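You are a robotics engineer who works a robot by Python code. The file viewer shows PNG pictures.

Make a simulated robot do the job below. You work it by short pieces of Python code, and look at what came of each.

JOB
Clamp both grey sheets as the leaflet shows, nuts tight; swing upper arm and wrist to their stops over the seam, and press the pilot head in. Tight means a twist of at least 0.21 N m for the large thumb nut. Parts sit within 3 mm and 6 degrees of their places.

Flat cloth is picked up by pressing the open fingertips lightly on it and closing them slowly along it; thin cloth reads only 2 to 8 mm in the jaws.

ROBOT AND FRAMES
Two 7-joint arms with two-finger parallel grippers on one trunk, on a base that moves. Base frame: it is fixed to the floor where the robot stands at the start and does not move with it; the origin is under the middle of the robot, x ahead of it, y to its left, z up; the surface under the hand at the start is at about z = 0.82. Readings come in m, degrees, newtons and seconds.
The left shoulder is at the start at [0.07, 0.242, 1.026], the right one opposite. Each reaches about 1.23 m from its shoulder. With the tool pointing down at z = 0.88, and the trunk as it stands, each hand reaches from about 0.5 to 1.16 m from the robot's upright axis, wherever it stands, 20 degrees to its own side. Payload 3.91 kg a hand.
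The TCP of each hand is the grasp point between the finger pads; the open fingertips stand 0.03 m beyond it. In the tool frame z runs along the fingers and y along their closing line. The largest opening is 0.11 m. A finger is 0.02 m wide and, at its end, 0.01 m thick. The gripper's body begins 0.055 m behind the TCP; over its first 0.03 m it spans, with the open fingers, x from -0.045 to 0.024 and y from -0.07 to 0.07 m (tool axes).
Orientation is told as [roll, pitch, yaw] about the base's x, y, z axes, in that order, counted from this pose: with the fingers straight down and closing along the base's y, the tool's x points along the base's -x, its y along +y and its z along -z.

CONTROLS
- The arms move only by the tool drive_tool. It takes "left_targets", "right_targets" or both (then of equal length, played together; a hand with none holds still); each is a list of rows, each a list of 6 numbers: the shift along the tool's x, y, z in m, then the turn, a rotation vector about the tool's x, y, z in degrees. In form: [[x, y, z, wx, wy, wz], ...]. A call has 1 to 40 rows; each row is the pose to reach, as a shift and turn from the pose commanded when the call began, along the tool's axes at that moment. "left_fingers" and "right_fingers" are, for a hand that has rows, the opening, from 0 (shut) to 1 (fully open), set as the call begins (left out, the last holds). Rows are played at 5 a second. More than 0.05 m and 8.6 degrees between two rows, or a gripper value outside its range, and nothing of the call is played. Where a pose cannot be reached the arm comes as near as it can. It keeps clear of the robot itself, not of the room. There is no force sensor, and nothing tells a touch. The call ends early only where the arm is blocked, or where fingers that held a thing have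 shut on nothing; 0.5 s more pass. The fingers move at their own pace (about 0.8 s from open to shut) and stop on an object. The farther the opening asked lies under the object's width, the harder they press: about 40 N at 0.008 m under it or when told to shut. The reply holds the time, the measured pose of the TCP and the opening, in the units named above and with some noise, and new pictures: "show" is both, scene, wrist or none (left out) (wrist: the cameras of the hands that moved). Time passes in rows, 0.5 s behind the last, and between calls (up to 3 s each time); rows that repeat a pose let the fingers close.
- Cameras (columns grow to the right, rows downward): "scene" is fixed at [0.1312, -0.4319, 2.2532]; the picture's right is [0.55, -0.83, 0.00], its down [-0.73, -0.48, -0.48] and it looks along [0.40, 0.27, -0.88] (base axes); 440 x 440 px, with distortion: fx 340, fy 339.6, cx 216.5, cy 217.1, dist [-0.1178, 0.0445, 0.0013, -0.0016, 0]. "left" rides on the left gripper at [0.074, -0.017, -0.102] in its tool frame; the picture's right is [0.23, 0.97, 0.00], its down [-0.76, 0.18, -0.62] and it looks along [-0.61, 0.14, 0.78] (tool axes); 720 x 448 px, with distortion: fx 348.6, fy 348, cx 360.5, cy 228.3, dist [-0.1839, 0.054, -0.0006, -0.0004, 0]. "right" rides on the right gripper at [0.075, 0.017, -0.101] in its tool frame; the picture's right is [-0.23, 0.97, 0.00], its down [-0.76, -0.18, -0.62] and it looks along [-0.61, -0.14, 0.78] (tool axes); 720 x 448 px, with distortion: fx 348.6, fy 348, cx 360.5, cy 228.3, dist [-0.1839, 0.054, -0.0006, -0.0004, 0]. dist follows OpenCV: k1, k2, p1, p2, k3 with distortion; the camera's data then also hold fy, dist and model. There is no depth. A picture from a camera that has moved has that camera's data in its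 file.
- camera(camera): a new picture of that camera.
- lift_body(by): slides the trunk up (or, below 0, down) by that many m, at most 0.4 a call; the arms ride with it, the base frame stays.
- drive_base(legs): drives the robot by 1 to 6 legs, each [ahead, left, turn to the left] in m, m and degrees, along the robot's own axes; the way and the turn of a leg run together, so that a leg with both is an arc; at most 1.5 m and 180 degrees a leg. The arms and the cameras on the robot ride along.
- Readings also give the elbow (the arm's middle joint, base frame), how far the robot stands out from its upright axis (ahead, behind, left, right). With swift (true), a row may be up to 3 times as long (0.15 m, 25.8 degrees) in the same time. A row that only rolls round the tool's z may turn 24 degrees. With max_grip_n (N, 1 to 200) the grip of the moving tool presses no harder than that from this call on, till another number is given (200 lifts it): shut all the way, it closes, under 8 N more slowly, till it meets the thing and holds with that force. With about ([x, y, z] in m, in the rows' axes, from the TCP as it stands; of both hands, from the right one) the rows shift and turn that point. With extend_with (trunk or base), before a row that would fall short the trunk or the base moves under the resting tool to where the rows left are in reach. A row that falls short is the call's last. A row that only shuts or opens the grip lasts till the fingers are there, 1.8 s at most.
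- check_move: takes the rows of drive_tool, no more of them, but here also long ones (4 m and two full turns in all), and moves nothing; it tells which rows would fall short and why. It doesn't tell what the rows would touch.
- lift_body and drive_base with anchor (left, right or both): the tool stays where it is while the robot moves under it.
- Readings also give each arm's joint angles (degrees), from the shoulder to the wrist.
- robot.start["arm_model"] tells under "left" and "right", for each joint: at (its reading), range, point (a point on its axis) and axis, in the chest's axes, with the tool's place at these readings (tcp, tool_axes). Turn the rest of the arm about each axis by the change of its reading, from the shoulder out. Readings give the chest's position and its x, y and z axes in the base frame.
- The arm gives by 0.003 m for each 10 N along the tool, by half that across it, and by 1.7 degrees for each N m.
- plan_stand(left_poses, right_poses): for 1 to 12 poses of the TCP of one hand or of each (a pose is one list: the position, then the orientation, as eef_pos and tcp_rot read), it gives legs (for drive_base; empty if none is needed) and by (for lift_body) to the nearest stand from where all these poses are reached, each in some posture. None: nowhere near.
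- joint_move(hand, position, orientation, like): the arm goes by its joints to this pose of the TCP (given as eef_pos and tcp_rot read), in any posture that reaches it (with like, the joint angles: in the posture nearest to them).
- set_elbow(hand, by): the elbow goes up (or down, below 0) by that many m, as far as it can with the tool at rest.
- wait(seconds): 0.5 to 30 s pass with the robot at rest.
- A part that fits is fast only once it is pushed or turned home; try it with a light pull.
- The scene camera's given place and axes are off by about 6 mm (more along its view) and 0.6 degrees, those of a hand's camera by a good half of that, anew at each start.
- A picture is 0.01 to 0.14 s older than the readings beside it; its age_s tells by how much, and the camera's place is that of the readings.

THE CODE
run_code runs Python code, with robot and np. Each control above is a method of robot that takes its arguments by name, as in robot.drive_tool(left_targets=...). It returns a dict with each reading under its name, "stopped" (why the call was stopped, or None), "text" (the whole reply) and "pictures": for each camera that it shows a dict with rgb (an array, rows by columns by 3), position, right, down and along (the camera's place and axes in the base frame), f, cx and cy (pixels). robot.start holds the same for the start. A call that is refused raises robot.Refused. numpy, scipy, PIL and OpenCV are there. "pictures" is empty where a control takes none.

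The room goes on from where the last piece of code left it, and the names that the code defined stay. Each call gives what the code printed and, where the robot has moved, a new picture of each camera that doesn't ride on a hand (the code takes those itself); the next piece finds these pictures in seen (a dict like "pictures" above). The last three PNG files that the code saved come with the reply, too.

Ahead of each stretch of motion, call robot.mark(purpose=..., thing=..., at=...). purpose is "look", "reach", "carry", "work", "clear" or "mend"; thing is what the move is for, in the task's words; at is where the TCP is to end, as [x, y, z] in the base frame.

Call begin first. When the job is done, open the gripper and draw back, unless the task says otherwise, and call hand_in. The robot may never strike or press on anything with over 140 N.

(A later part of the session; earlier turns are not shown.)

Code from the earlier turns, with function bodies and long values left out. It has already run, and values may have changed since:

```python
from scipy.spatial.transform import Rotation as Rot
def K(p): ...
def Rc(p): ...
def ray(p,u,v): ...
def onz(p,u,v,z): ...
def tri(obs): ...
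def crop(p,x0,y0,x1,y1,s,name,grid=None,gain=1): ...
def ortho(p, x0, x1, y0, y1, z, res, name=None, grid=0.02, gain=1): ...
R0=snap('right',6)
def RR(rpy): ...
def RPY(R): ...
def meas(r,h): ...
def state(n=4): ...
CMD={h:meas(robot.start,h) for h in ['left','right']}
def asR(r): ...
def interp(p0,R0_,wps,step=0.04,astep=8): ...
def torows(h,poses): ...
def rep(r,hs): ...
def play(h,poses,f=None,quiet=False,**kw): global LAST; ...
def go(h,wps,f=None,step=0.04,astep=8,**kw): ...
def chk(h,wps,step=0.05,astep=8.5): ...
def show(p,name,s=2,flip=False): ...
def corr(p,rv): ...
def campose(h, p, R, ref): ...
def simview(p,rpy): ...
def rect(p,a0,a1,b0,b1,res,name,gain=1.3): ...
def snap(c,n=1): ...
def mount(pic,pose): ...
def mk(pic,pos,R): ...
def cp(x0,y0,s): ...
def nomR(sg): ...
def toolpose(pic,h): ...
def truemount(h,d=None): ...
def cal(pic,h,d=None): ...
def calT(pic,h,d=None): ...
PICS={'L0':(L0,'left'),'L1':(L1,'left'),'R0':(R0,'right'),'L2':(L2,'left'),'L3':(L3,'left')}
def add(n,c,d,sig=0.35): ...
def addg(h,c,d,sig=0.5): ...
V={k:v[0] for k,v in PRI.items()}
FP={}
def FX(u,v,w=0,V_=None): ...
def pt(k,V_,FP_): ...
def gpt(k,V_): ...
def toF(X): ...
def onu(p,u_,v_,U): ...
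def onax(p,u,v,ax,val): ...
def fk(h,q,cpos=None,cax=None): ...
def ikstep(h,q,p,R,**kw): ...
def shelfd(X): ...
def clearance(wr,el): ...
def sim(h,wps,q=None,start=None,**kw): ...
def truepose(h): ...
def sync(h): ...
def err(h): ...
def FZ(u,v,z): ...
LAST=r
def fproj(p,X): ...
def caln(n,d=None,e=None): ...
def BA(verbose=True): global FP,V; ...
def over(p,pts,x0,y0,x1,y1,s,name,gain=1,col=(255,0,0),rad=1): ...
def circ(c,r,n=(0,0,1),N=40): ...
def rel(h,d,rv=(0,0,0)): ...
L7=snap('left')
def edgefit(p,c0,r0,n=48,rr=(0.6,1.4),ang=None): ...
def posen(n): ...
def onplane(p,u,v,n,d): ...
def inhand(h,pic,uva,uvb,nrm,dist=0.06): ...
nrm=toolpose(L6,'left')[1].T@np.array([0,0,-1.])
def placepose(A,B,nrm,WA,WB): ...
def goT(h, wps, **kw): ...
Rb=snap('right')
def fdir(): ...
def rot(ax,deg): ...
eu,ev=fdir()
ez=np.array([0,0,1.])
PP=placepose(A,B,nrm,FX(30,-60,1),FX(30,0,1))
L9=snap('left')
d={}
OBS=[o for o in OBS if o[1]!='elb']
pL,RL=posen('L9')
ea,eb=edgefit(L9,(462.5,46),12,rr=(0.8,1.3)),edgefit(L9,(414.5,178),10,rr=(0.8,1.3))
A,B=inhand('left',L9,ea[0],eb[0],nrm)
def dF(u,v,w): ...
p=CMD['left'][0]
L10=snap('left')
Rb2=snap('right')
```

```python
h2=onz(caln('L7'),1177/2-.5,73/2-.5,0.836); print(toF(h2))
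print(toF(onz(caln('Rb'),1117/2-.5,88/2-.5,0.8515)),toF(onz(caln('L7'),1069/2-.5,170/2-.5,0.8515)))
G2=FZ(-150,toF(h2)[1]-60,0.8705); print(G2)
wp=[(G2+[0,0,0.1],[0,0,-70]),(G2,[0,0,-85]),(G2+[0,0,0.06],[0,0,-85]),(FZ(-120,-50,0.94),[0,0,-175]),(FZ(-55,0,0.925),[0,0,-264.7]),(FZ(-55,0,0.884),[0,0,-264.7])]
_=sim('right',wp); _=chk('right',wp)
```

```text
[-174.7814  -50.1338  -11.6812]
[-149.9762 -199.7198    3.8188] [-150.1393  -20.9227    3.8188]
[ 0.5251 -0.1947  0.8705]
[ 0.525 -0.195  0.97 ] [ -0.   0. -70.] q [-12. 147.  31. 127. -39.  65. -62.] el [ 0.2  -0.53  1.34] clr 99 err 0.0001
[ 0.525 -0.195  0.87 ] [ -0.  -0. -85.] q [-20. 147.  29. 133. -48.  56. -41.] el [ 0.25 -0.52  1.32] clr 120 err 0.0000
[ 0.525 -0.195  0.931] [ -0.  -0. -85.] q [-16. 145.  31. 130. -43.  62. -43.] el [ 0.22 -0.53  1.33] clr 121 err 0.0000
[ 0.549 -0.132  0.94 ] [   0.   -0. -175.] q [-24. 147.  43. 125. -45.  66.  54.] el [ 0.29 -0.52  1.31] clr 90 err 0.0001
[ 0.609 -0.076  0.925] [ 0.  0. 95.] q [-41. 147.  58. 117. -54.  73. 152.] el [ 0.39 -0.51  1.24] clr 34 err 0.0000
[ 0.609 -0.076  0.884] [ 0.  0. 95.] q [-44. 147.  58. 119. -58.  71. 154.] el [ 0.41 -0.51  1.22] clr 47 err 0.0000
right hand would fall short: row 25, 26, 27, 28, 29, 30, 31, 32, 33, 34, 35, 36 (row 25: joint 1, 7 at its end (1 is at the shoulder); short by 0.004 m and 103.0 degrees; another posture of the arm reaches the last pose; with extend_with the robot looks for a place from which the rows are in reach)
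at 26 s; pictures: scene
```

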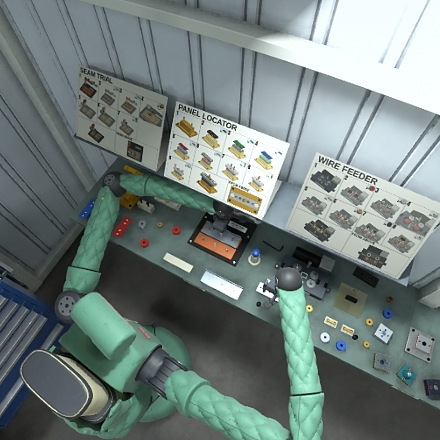

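```python
def torows(h,poses):
    p0,R0_=CMD[h]; rows=[]; prev=np.zeros(3)
    for p,R in poses:
        rv=Rot.from_matrix(R0_.T@R).as_rotvec(degrees=True); n=np.linalg.norm(rv)
        if n>1e-6:
            c=[rv+360*k*rv/n for k in (-1,0,1)]; rv=min(c,key=lambda a:np.linalg.norm(a-prev))
        prev=rv; rows.append([float(a) for a in list(R0_.T@(p-p0))+list(rv)])
    return rows
_=chk('right',wp)
```

```text
every row is in reach
at 26 s; pictures: scene
```

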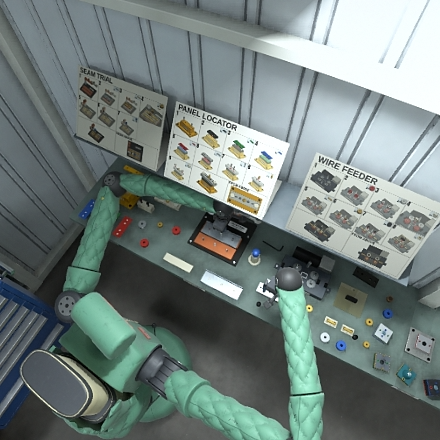

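```python
def play2(pl,pr,fl=None,fr=None,**kw):
    global LAST
    n=max(len(pl),len(pr)); pl=pl+[pl[-1]]*(n-len(pl)); pr=pr+[pr[-1]]*(n-len(pr))
    a={'left_targets':torows('left',pl),'right_targets':torows('right',pr)}
    if fl is not None:a['left_fingers']=fl/0.11
    if fr is not None:a['right_fingers']=fr/0.11
    r=robot.drive_tool(**a,**kw); LAST=r; CMD['left']=pl[-1];CMD['right']=pr[-1]; rep(r,['left','right'])
    if r['stopped']:
        for h in CMD: CMD[h]=meas(r,h)
    return r
robot.mark(purpose='clear',thing='grey sheet',at=FZ(30,10,0.904).tolist())
r=go('left',[CMD['left']],f=0.014); sync('left')
r=go('left',[(CMD['left'][0]+[0,0,0.02],None,0.007),(FZ(38,25,0.904),None,0.02)]); 
sync('right')
robot.mark(purpose='reach',thing='grey sheet',at=G2.tolist())
pl=interp(*CMD['left'],[(FZ(20,215,0.902),[0,0,88])],0.025)
pr=interp(*CMD['right'],[([0.527,-0.24,0.965],[0,0,-64]),(G2+[0,0,0.045],[0,0,-84.8]),(G2+[0,0,0.024],[0,0,-84.8])],0.03,8.4)
r=play2(pl,pr,fr=0.02); err('left'); err('right')
R5=snap('right'); show(R5,'a.png'); L11=snap('left'); show(L11,'b.png')
```

```text
left t 27.0 pos [ 0.7199 -0.0659  0.8834] rot [0.0, -0.2, 95.1] w 0.0143 err mm [-1.4 -1.9 -0.9] deg [-0.5 -0.8 -0.3] 
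   q [105.1, 22.3, -88.9, 98.8, -75.6, 94.4, -7.8] elbow [0.5644, 0.415, 1.0303] chest [0.0058, -0.0031, 0.897]
sync left [-3.26 -0.18 -0.29] [-0.55 -0.79 -0.33]
left t 28.4 pos [ 0.7014 -0.0436  0.9029] rot [-0.1, -0.1, 95.0] w 0.0143 err mm [ 1.8 -1.  -1.1] deg [-0.1 -0.1 -0.1] 
   q [106.1, 24.9, -87.7, 101.7, -74.3, 95.6, -7.0] elbow [0.5551, 0.4358, 1.0387] chest [0.0055, -0.0026, 0.897]
sync right [-1.16  1.77 -1.98] [ 0.11  0.03 -0.01]
left t 31.8 pos [0.6656 0.1445 0.9016] rot [0.4, -0.1, 88.3] w 0.0143 err mm [ 1.6 -0.4 -0.4] deg [0.1 0.4 0.3] 
   q [106.1, 44.8, -86.7, 114.0, -73.6, 98.6, -20.9] elbow [0.4624, 0.5959, 1.0142] chest [0.006, 0.0007, 0.8969]
right t 31.8 pos [ 0.525  -0.1939  0.8969] rot [-0.2, -0.2, -84.6] w 0.0202 err mm [-0.1  0.8  2.4] deg [-0.2  0.2  0.2] 
   q [-25.7, 136.4, 42.4, 132.3, -54.4, 68.7, -32.6] elbow [0.2688, -0.5993, 1.2564] chest [0.006, 0.0007, 0.8969]
err left [-0.59  0.35 -0.13] [0.12 0.4  0.39] F [ 19.4 215.4  54.2] z 0.9019
err right [-0.05 -0.3   1.17] [-0.36  0.01 -0.03] F [-150.1 -110.4   48. ] z 0.8957
at 32 s; pictures: scene, a.png, b.png
```

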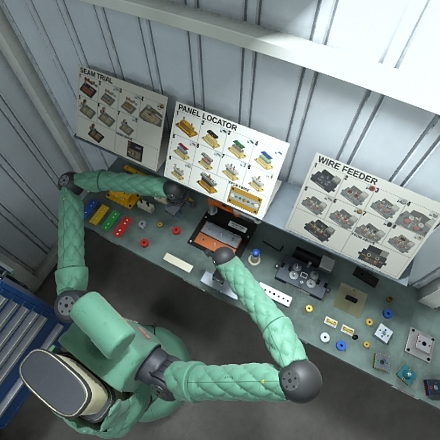

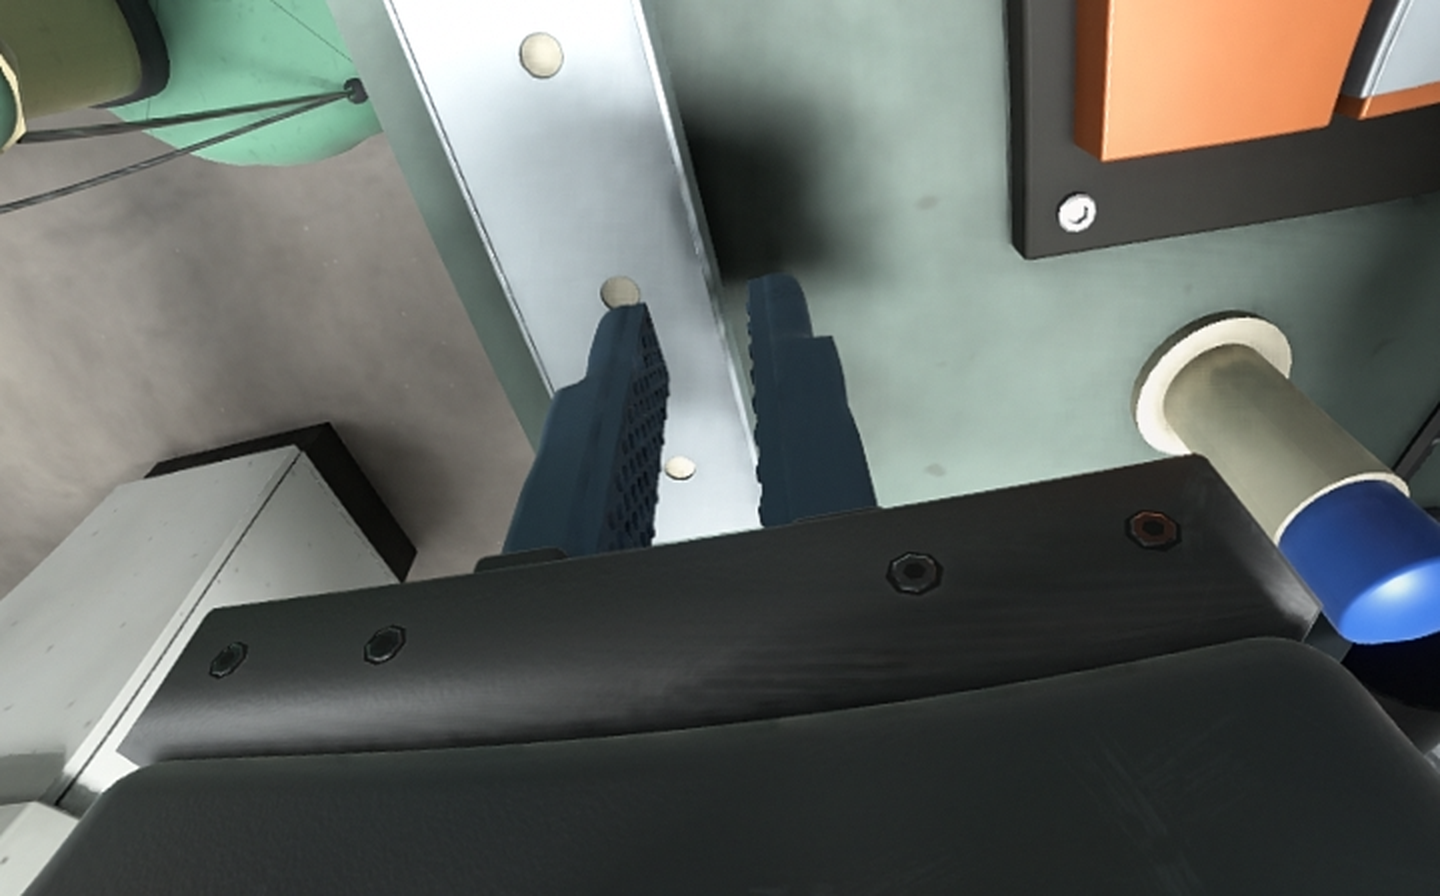

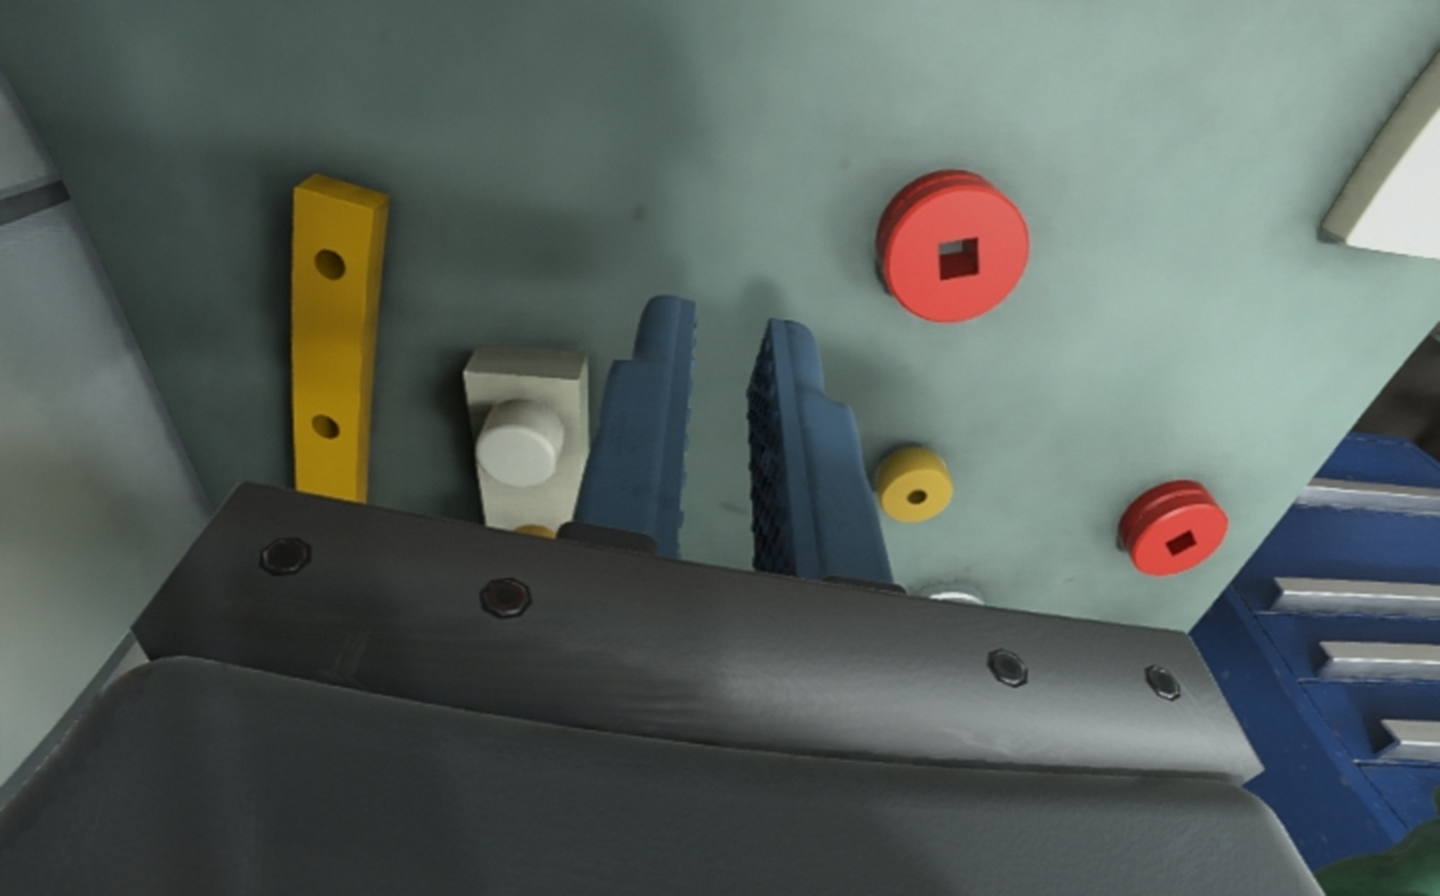

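```python
R5=snap('right'); PICS['R5']=(R5,'right'); L11=snap('left'); PICS['L11']=(L11,'left')
c2=cp(0,0,2); idn=lambda x,y:(x,y)
add('R5',c2,{('c',-2,-1):(1103,162),('c',-1,-1):(1329,126),('c',1,-1):(1364,119.5),'scrFR':(1078,213)},0.5)
add('L11',idn,{'b1a':edgefit(L11,(164.5,131.5),7)[0],'b1b':edgefit(L11,(162.5,213),6)[0],'spot':c2(638,213)})
BA()
ea,ec=edgefit(R5,(270.3,27),11,rr=(0.8,1.25)),edgefit(R5,(339.5,233.5),6.5); print(ea,ec)
pR,RR_=posen('R5'); nrm=RR_.T@[0,0,-1.]
A,Cc=inhand('right',R5,ea[0],ec[0],nrm,0.12); print(A*1000,Cc*1000,pR+RR_@A)
T=calT(R5,'right'); dd=A@nrm-0.0155
print([onplane(T,*c2(*xy),nrm,dd)*1000 for xy in [(639,2),(661,90),(738,390)]])
crop(R5,290,0,400,270,5,'a.png',10)
```

```text
rms 0.764692814397592
L [ 1.18  0.34 -3.2   0.27 -0.32  0.06] [0.44 0.23 0.7  0.06 0.08 0.07]
R [-4.62  1.87 -2.03  0.04 -0.12 -0.4 ] [0.42 0.28 0.7  0.08 0.1  0.08]
fx=664.20(0.34) fy=-71.14(0.36) fz=848.10(0.83) fyaw=5.37(0.07) cu1=3.30(0.07) cu2=57.81(0.13) cv=94.88(0.15) pu=30.12(0.07) pv=60.05(0.11) ph=19.61(0.19) sh=21.10(0.22) fa=9.63(0.10) ftz=29.72(0.30) fty=56.16(0.29) fx0=0.21(0.23)
  L0 [ 0.23 -0.12 -0.48  0.04 -0.05 -0.03]
  L1 [-0.63  0.27  0.18 -0.03  0.06 -0.06]
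  L11 [ 0.39 -0.59 -0.18 -0.01  0.01 -0.04]
  L4 [-0.61 -0.01  0.83 -0.04  0.01  0.09]
  L5 [ 1.06  0.21 -0.2  -0.01  0.01 -0.06]
  L7 [ 0.34 -0.28 -0.34  0.07 -0.02 -0.03]
  L8 [-0.28 -0.87 -0.26  0.01  0.02  0.08]
  L9 [ 0.13 -0.59 -0.52  0.    0.03  0.04]
  R0 [ 0.13  0.15  0.58 -0.01 -0.03  0.03]
  R5 [-0.78  0.6  -0.26  0.    0.02  0.05]
  Rb [0.06 1.46 0.78 0.04 0.05 0.03]
  big R0 ('b', -1, -1) [-0.77 -0.88]
  big R0 ('b', 1, 0) [-0.88 -0.61]
  big L7 ('b', 1, 1) [ 0.54 -0.91]
  big L9 ('c', -2, -1) [2.06 0.8 ]
  big R5 ('c', -1, -1) [ 1.51 -0.33]
((270.2333068847656, 27.166250228881836), (22.088953018188477, 24.232763290405273), 150.15203857421875) ((339.1823425292969, 233.78509521484375), (11.57140064239502, 14.536442756652832), 85.27120971679688)
[ 59.308  -23.6077  60.8467] [-60.6897 -23.7218  61.5807] [ 0.4953 -0.1378  0.8342]
[array([64.8963,  1.7763, 45.2842]), array([47.8829,  1.5879, 45.3885]), array([-26.3622,   1.6064,  45.8425])]
at 32 s; pictures: a.png
```

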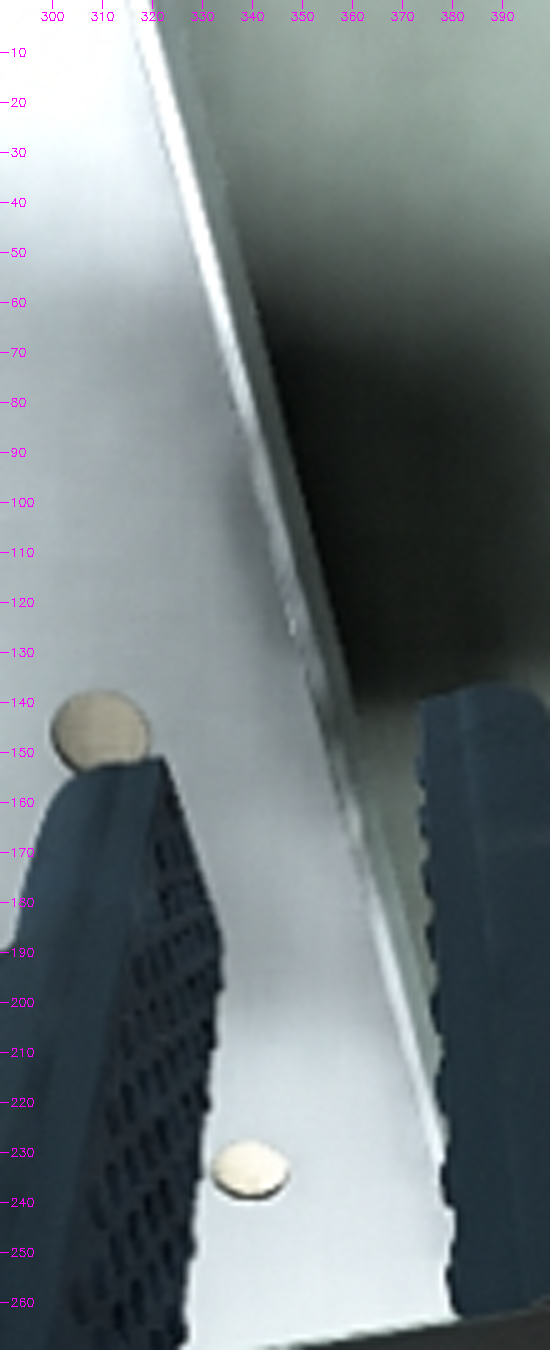

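```python
r=go('right',[rel('right',[-0.0005,0.0015,0.0265])],step=0.0135); err('right')
r=go('right',[CMD['right']],f=0); err('right')
R6=snap('right')
if 0.0005<r['right_width']<0.004:
    robot.mark(purpose='carry',thing='grey sheet',at=FX(-55,0,36).tolist())
    p=CMD['right'][0]
    r=goT('right',[(p+[0,0,0.022],None,0.011),(FZ(-146,-100,0.922),[0,0,-101]),(FZ(-125,-55,0.93),[0,0,-180]),(FZ(-64,-3,0.927),[0,0,-256.5]),(FZ(-55.3,0,0.925),[0,0,-264.65]),(FZ(-55.3,0,0.9095),[0,0,-264.65],0.008)],astep=8.5); err('right')
    R7=snap('right'); show(R7,'a.png')
```

```text
right t 32.8 pos [ 0.5257 -0.1951  0.8704] rot [-0.1, -0.2, -84.6] w 0.0202 err mm [-0.9 -0.1  2.4] deg [-0.2  0.1  0.2] 
   q [-30.0, 134.7, 44.4, 133.3, -58.6, 68.7, -29.9] elbow [0.2926, -0.6122, 1.2298] chest [0.0059, 0.0007, 0.8968]
err right [ 0.44 -0.98  2.52] [-0.32 -0.03  0.01] F [-148.2 -111.5   22.4] z 0.8705
right t 33.4 pos [ 0.5256 -0.1949  0.8699] rot [-0.2, -0.2, -84.6] w 0.0016 err mm [-1.   0.1  1.9] deg [-0.2  0.2  0.2] 
   q [-30.0, 134.7, 44.4, 133.4, -58.6, 68.7, -29.8] elbow [0.2926, -0.6122, 1.2298] chest [0.0061, 0.0006, 0.8967]
err right [ 0.22 -0.86  2.01] [-0.31  0.04  0.02] F [-148.4 -111.3   21.9] z 0.87
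right t 39.2 pos [ 0.6073 -0.0739  0.9098] rot [-0.1, 0.3, 95.7] w 0.0011 err mm [-1.6  1.6  2.3] deg [ 0.  -0.2  0.4] 
   q [-42.3, 146.4, 59.4, 119.0, -56.0, 73.2, 153.9] elbow [0.3974, -0.5169, 1.2294] chest [0.0079, 0.0009, 0.8969]
err right [-0.31 -0.79  1.13] [ 0.01 -0.12  0.13] F [-55.8   0.1  60.5] z 0.9086
at 39 s; pictures: scene, a.png
```

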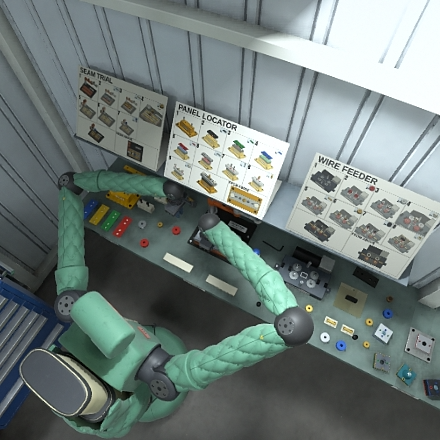

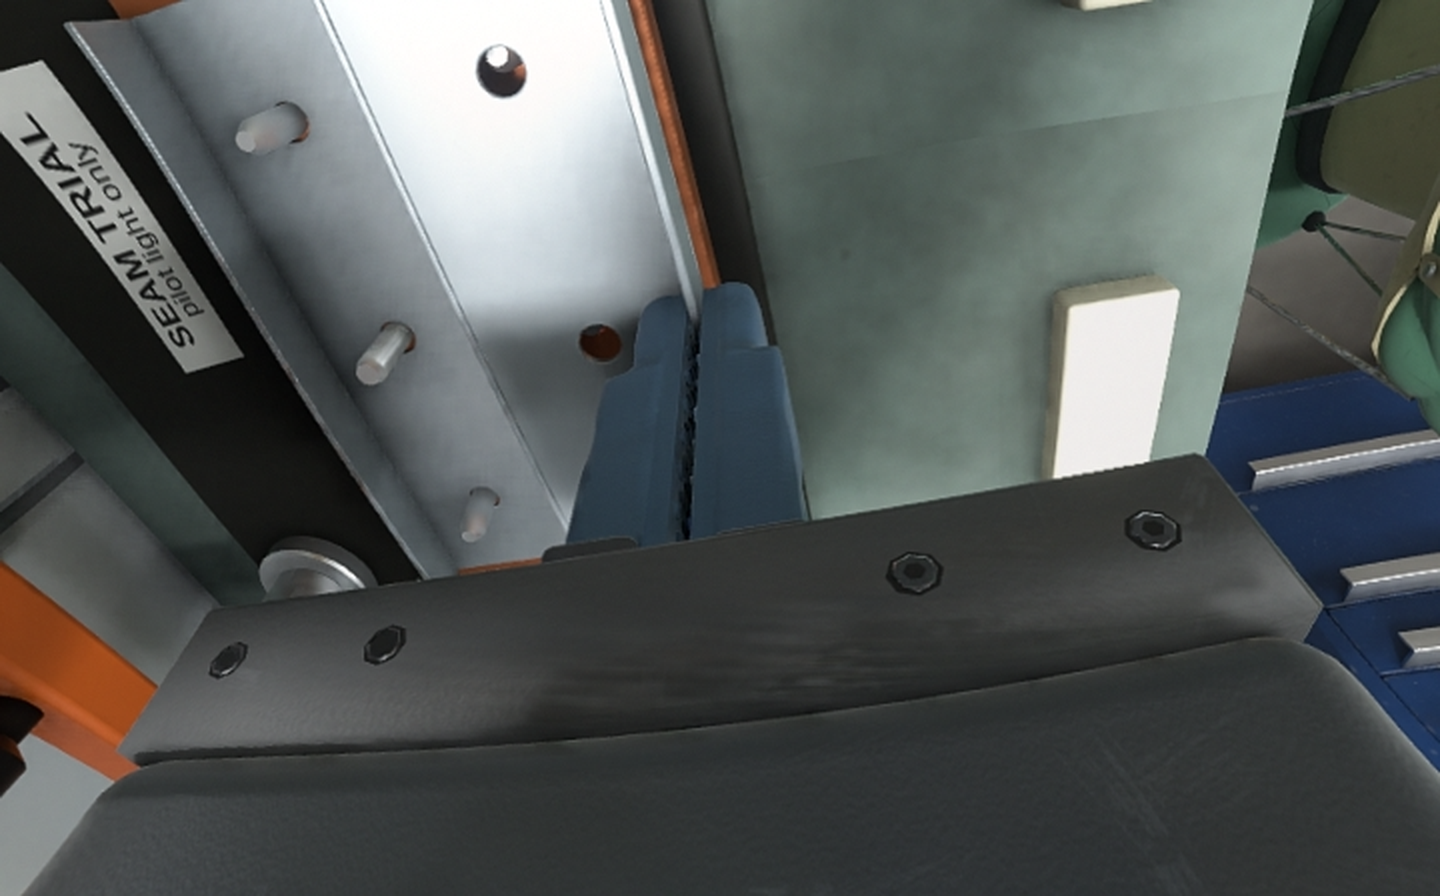

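```python
R7=snap('right'); PICS['R7']=(R7,'right')
crop(R7,80,10,330,285,5,'a.png',10)
for p in [R6,R7]: print(edgefit(p,(250.3,35),12.5,rr=(0.8,1.25)),edgefit(p,(300,171),10,rr=(0.8,1.25)))
```

```text
((250.2970428466797, 35.958919525146484), (25.300764083862305, 28.208545684814453), 143.15234375) ((299.2578125, 171.34814453125), (19.78290557861328, 22.654565811157227), 117.56341552734375)
((250.16897583007812, 35.31367874145508), (24.136838912963867, 26.733510971069336), 150.0919189453125) ((299.7087097167969, 170.86572265625), (17.855560302734375, 21.36374282836914), 114.77681732177734)
at 39 s; pictures: a.png
```

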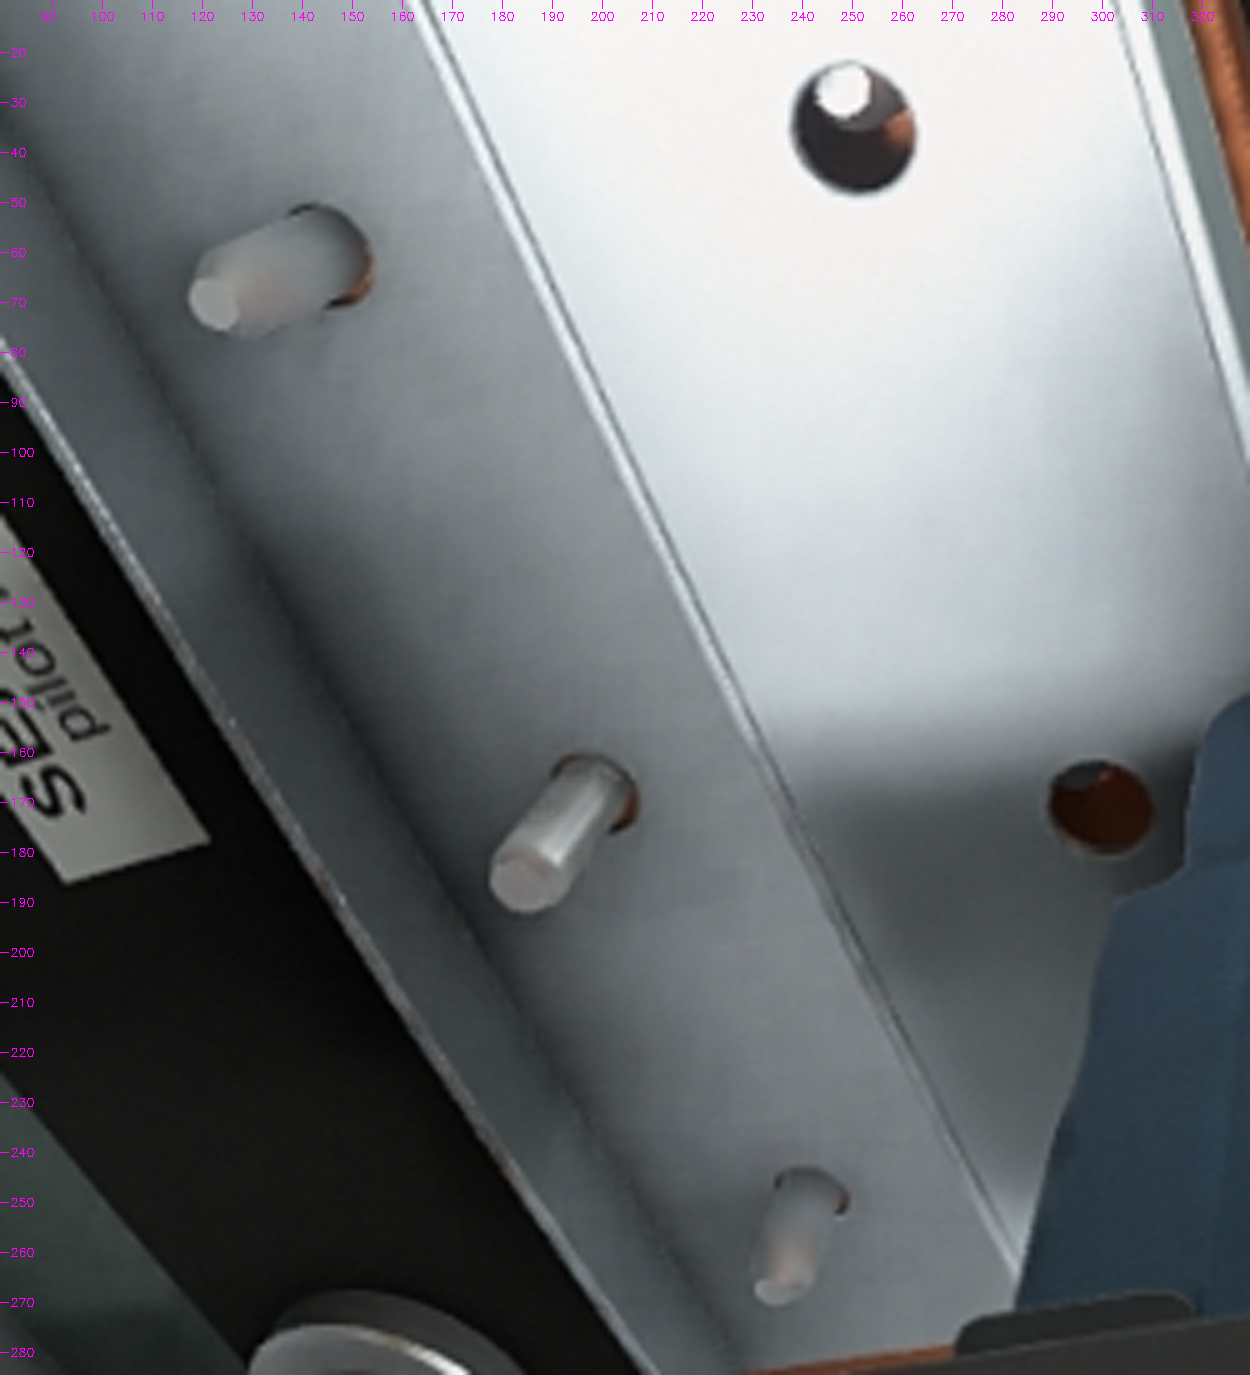

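```python
add('R7',cp(80,10,5),{('t',-1,-1):(843,88),('t',1,-1):(213,303),('t',1,0):(523,884),('t',1,1):(773,1290),'lab1':(211,841),'lab2':(66,884)})
BA()
nrm=toolpose(R6,'right')[1].T@[0,0,-1.]
pR,RR_=posen('R7')
A,B=inhand('right',R7,(250.2,35.35),(299.6,171.0),nrm); print(A*1000,B*1000,toF(pR+RR_@A),toF(pR+RR_@B),RR_@nrm)
over(caln('R7'),[circ(FX(-30,0,V['sh']),0.003),circ(FX(-30,-60,V['ph']),0.0022),circ(pR+RR_@B,0.0047)],230,10,330,200,6,'a.png')
```

```text
rms 0.7825395658075831
L [ 1.19  0.27 -3.2   0.26 -0.32  0.07] [0.42 0.21 0.69 0.06 0.08 0.07]
R [-4.58  1.99 -1.97  0.09 -0.17 -0.41] [0.4  0.25 0.69 0.07 0.09 0.07]
fx=664.46(0.33) fy=-71.33(0.36) fz=847.86(0.80) fyaw=5.37(0.07) cu1=3.30(0.07) cu2=57.84(0.13) cv=94.93(0.15) pu=30.14(0.07) pv=60.06(0.11) ph=19.67(0.18) sh=21.07(0.20) fa=9.64(0.11) ftz=29.72(0.30) fty=56.17(0.28) fx0=0.16(0.22)
  L0 [ 0.36 -0.21 -0.5   0.03 -0.04 -0.03]
  L1 [-0.56  0.23  0.19 -0.04  0.06 -0.06]
  L11 [ 0.58 -0.73 -0.22 -0.02  0.   -0.04]
  L4 [-0.49 -0.2   0.81 -0.04  0.    0.08]
  L5 [ 1.16  0.02 -0.26 -0.01  0.01 -0.06]
  L7 [ 0.51 -0.5  -0.46  0.07 -0.03 -0.04]
  L8 [-0.05 -1.08 -0.45  0.01  0.02  0.07]
  L9 [ 0.37 -0.82 -0.7  -0.01  0.03  0.03]
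  R0 [ 0.06  0.06  0.58 -0.01 -0.01  0.02]
  R5 [-0.68  0.53 -0.24  0.    0.02  0.05]
  R7 [-1.72  2.42  0.63  0.07 -0.04  0.08]
  Rb [0.09 1.35 0.72 0.03 0.06 0.02]
  big R0 ('b', -1, -1) [-0.75 -0.89]
  big L7 ('b', 1, 1) [ 0.54 -0.94]
  big L9 ('c', -2, -1) [2.03 0.75]
  big R5 ('c', -1, -1) [ 1.51 -0.31]
[ 60.1422 -24.9505  34.1718] [  0.1431 -24.8573  34.4901] [-32.3493 -57.3129  27.519 ] [-32.6224   2.6838  26.9483] [ 0.0016 -0.0094 -1.    ]
at 39 s; pictures: a.png
```

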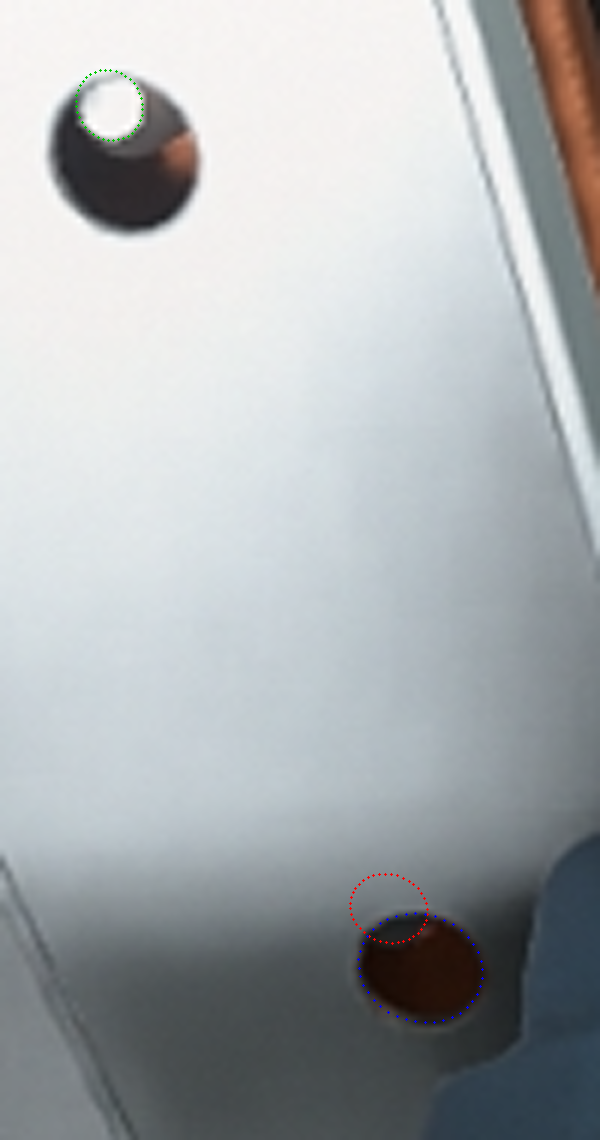

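```python
def cmdfor(h,cur,tgt):
    # commanded pose that brings the seen pose cur to tgt
    p,R=CMD[h]; return p+(tgt[0]-cur[0]), tgt[1]@cur[1].T@R
PP=placepose(A,B,nrm,FX(-30.2,-60,1),FX(-30.2,0,1))
Pc=cmdfor('right',(pR,RR_),PP)
r=go('right',[(Pc[0]+[0,0,0.0225],Pc[1],0.003)]); err('right')
R8=snap('right'); crop(R8,80,10,330,285,5,'a.png',10)
print(edgefit(R8,(251,35),5.5,rr=(0.7,1.3)))
```

```text
right t 40.1 pos [ 0.61   -0.0755  0.9064] rot [-0.1, -0.2, 95.2] w 0.0011 err mm [-1.6  2.6  2.3] deg [-0.  -0.2  0.1] 
   q [-42.5, 146.1, 59.0, 119.0, -56.2, 72.7, 153.8] elbow [0.4026, -0.5195, 1.2266] chest [0.008, 0.0008, 0.8969]
err right [-1.9   0.29  2.  ] [-0.03 -0.13  0.03] F [-55.1  -1.3  58.2] z 0.9061
((252.5966033935547, 33.76508331298828), (12.013724327087402, 12.854364395141602), 141.06906127929688)
at 40 s; pictures: scene, a.png
```

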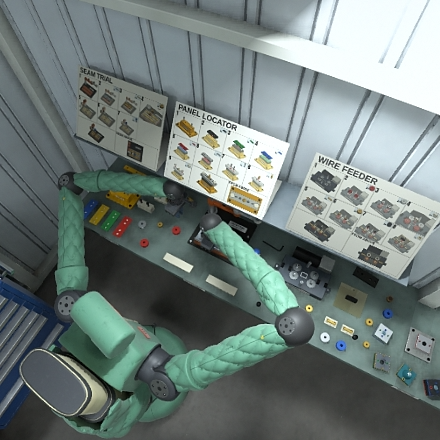

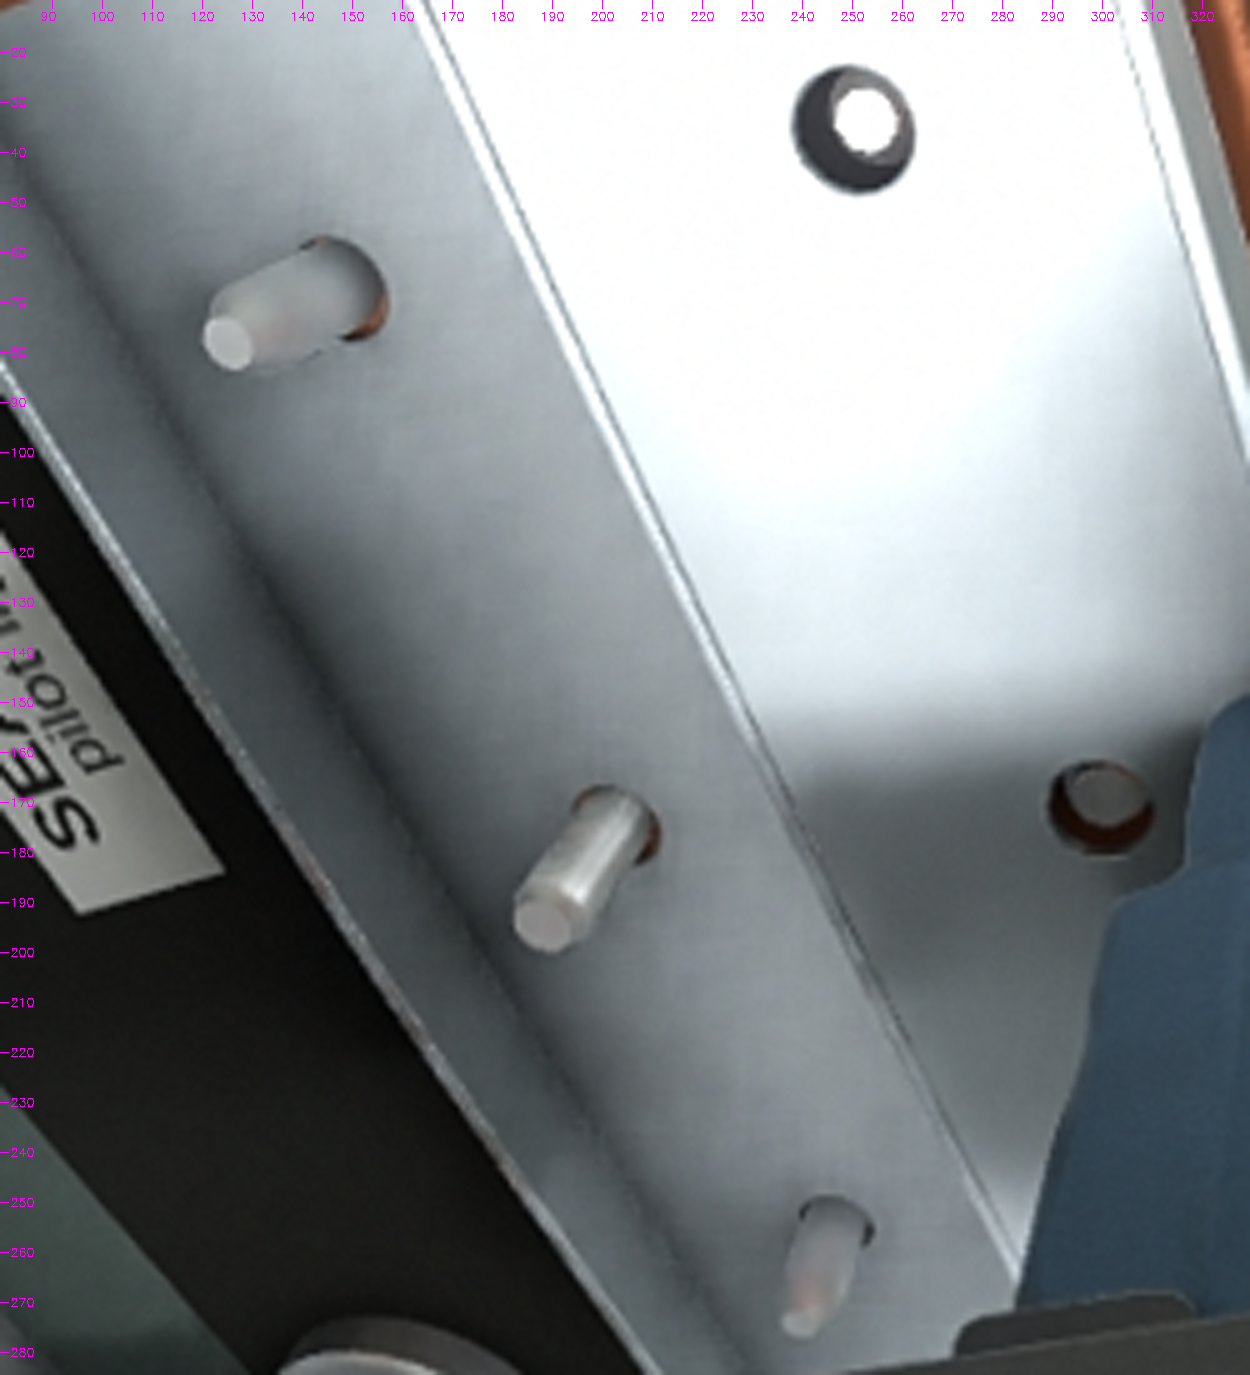

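```python
p=CMD['right'][0]
r=go('right',[(p+dF(-0.1,-0.35,-6),None,0.002),(p+dF(-0.1,-0.35,-22.8),None,0.0035)]); err('right')
R9=snap('right'); show(R9,'a.png')
```

```text
right t 42.3 pos [ 0.6093 -0.077   0.8832] rot [-0.2, -0.2, 95.2] w 0.0011 err mm [-2.3  1.5  1.9] deg [-0.  -0.3  0.1] 
   q [-43.8, 146.1, 58.2, 119.9, -58.1, 70.9, 154.7] elbow [0.4052, -0.5179, 1.2189] chest [0.0078, 0.0019, 0.8969]
err right [-1.94  0.5   1.71] [ 0.05 -0.13  0.11] F [-55.2  -1.5  35.1] z 0.883
at 42 s; pictures: scene, a.png
```

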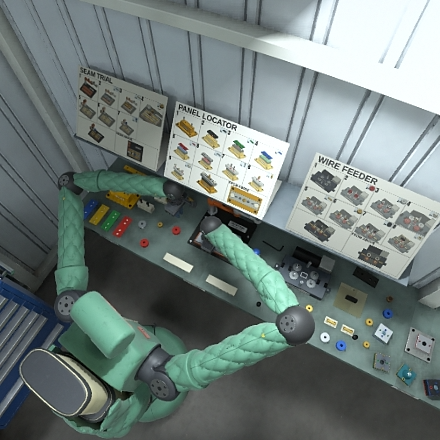

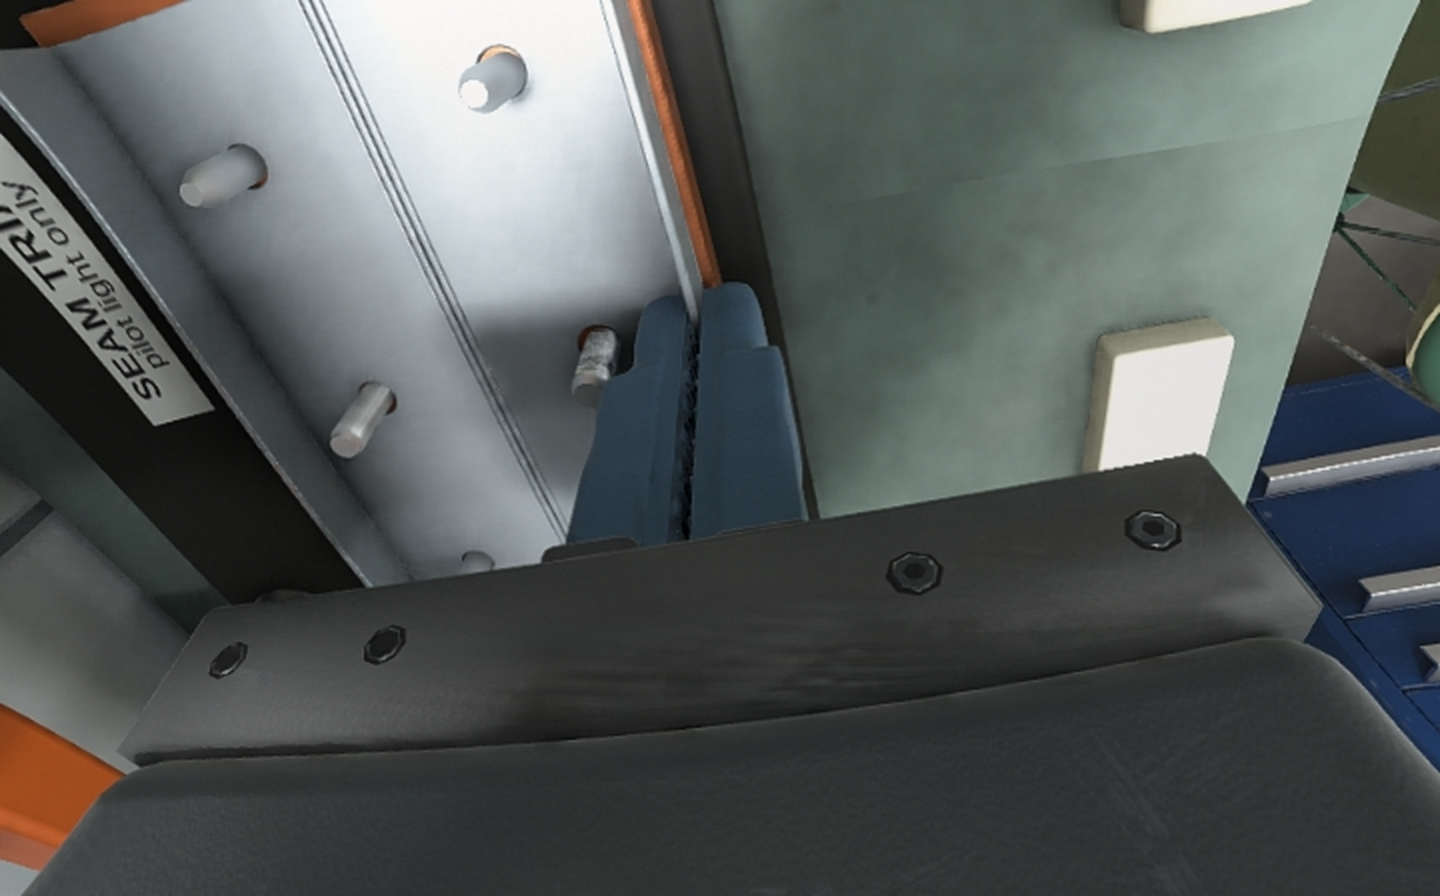

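```python
c=caln('L11'); print('wall',[toF(onz(c,*c2(*xy),0.82)) for xy in [(2,78),(66,188),(213,505)]],[toF(onz(caln('L4'),*c2(*xy),0.82)) for xy in [(2,460),(125,655)]])
print('rib',[toF(onu(caln(n),*c2(*xy),U))[1].round(1) for U in (205,210,215,220) for n,xy in [('L11',(30,205)),('L1',(611,250)),('L0',(703,556))]])
for k in ['b1a','b1b','b1c','b2b','b2c']: print(k,FP[k],toF(FP[k]))
c=caln('L1'); f1=cp(85,0,7)
for n,xy in [('knob1 top',(778,955)),('knob1 base',(828,863)),('knob2 top',(288,992)),('knob2 base',(343,895)),('socket',(133,888)),('sh top',(1108,893))]: print(n,toF(onu(c,*f1(*xy),130)))
print('nut1',tri([(caln('R0'),*cp(190,100,4)(320,147)),(caln('Rb'),*c2(482,389))]),onz(caln('R0'),*cp(190,100,4)(320,147),0.833))
print('nut2',tri([(caln('R0'),*c2(297.5,444.5)),(caln('Rb'),*c2(211.5,570.5))]))
print('gold pin',tri([(caln('L1'),*c2(795.5,171)),(caln('L5'),*c2(72,707))]))
print('loc pin',tri([(caln('L1'),*c2(1082,140)),(caln('L0'),*c2(1269,446))]))
print('white cube',tri([(caln('L1'),*c2(977,203)),(caln('L0'),*c2(1121,504))]))
print('white knob',tri([(caln('L1'),*c2(729,139)),(caln('L11'),*c2(516,455))]))
print('black pins',tri([(caln('L1'),*c2(903,88)),(caln('L0'),*c2(1093,399))]))
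crop(R0,80,100,300,250,6,'a.png',10); crop(Rb,20,160,280,310,5,'b.png',10)
```

```text
wall [array([216.5034, 177.9419, -27.8605]), array([215.5557, 205.69  , -27.8605]), array([214.5688, 333.5893, -27.8605])] [array([216.0122, 328.8291, -27.8605]), array([215.623 , 521.8373, -27.8605])]
rib [np.float64(202.7), np.float64(170.8), np.float64(167.0), np.float64(204.6), np.float64(169.5), np.float64(167.5), np.float64(206.4), np.float64(168.2), np.float64(168.0), np.float64(208.2), np.float64(166.8), np.float64(168.4)]
b1a [0.7721 0.1598 0.8325] [128.7811 220.0642 -15.3914]
b1b [0.7818 0.219  0.8324] [143.9923 278.1072 -15.434 ]
b1c [0.7917 0.2782 0.8322] [159.3682 336.1016 -15.6295]
b2b [0.7602 0.4997 0.8344] [148.6749 559.5845 -13.4722]
b2c [0.7569 0.5596 0.8346] [150.9925 619.5387 -13.2925]
knob1 top [130.      33.5157 116.4836]
knob1 base [130.      34.2355  87.7166]
knob2 top [130.     -74.796  136.4064]
knob2 base [130.     -76.3571 106.3669]
socket [ 130.     -130.4937  107.7708]
sh top [130.      99.3135  91.1042]
nut1 (array([ 0.6145, -0.5642,  0.8365]), [np.float64(0.00013972535728311896), np.float64(0.00013972535728302854)]) [ 0.6158 -0.5654  0.833 ]
nut2 (array([ 0.6987, -0.8069,  0.8362]), [np.float64(0.00037193377112249265), np.float64(0.00037193377112241084)])
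gold pin (array([0.7104, 0.2545, 0.8766]), [np.float64(0.0004468839123152034), np.float64(0.0004468839123150562)])
loc pin (array([0.6174, 0.4231, 0.9061]), [np.float64(0.000568347294808647), np.float64(0.0005683472948088259)])
white cube (array([0.7207, 0.404 , 0.8519]), [np.float64(0.000265707250307037), np.float64(0.00026570725030692575)])
white knob (array([0.7134, 0.2037, 0.849 ]), [np.float64(0.0003958592290309236), np.float64(0.000395859229030843)])
black pins (array([0.6291, 0.3067, 0.879 ]), [np.float64(5.109404537115016e-05), np.float64(5.109404537096129e-05)])
at 42 s; pictures: a.png, b.png
```

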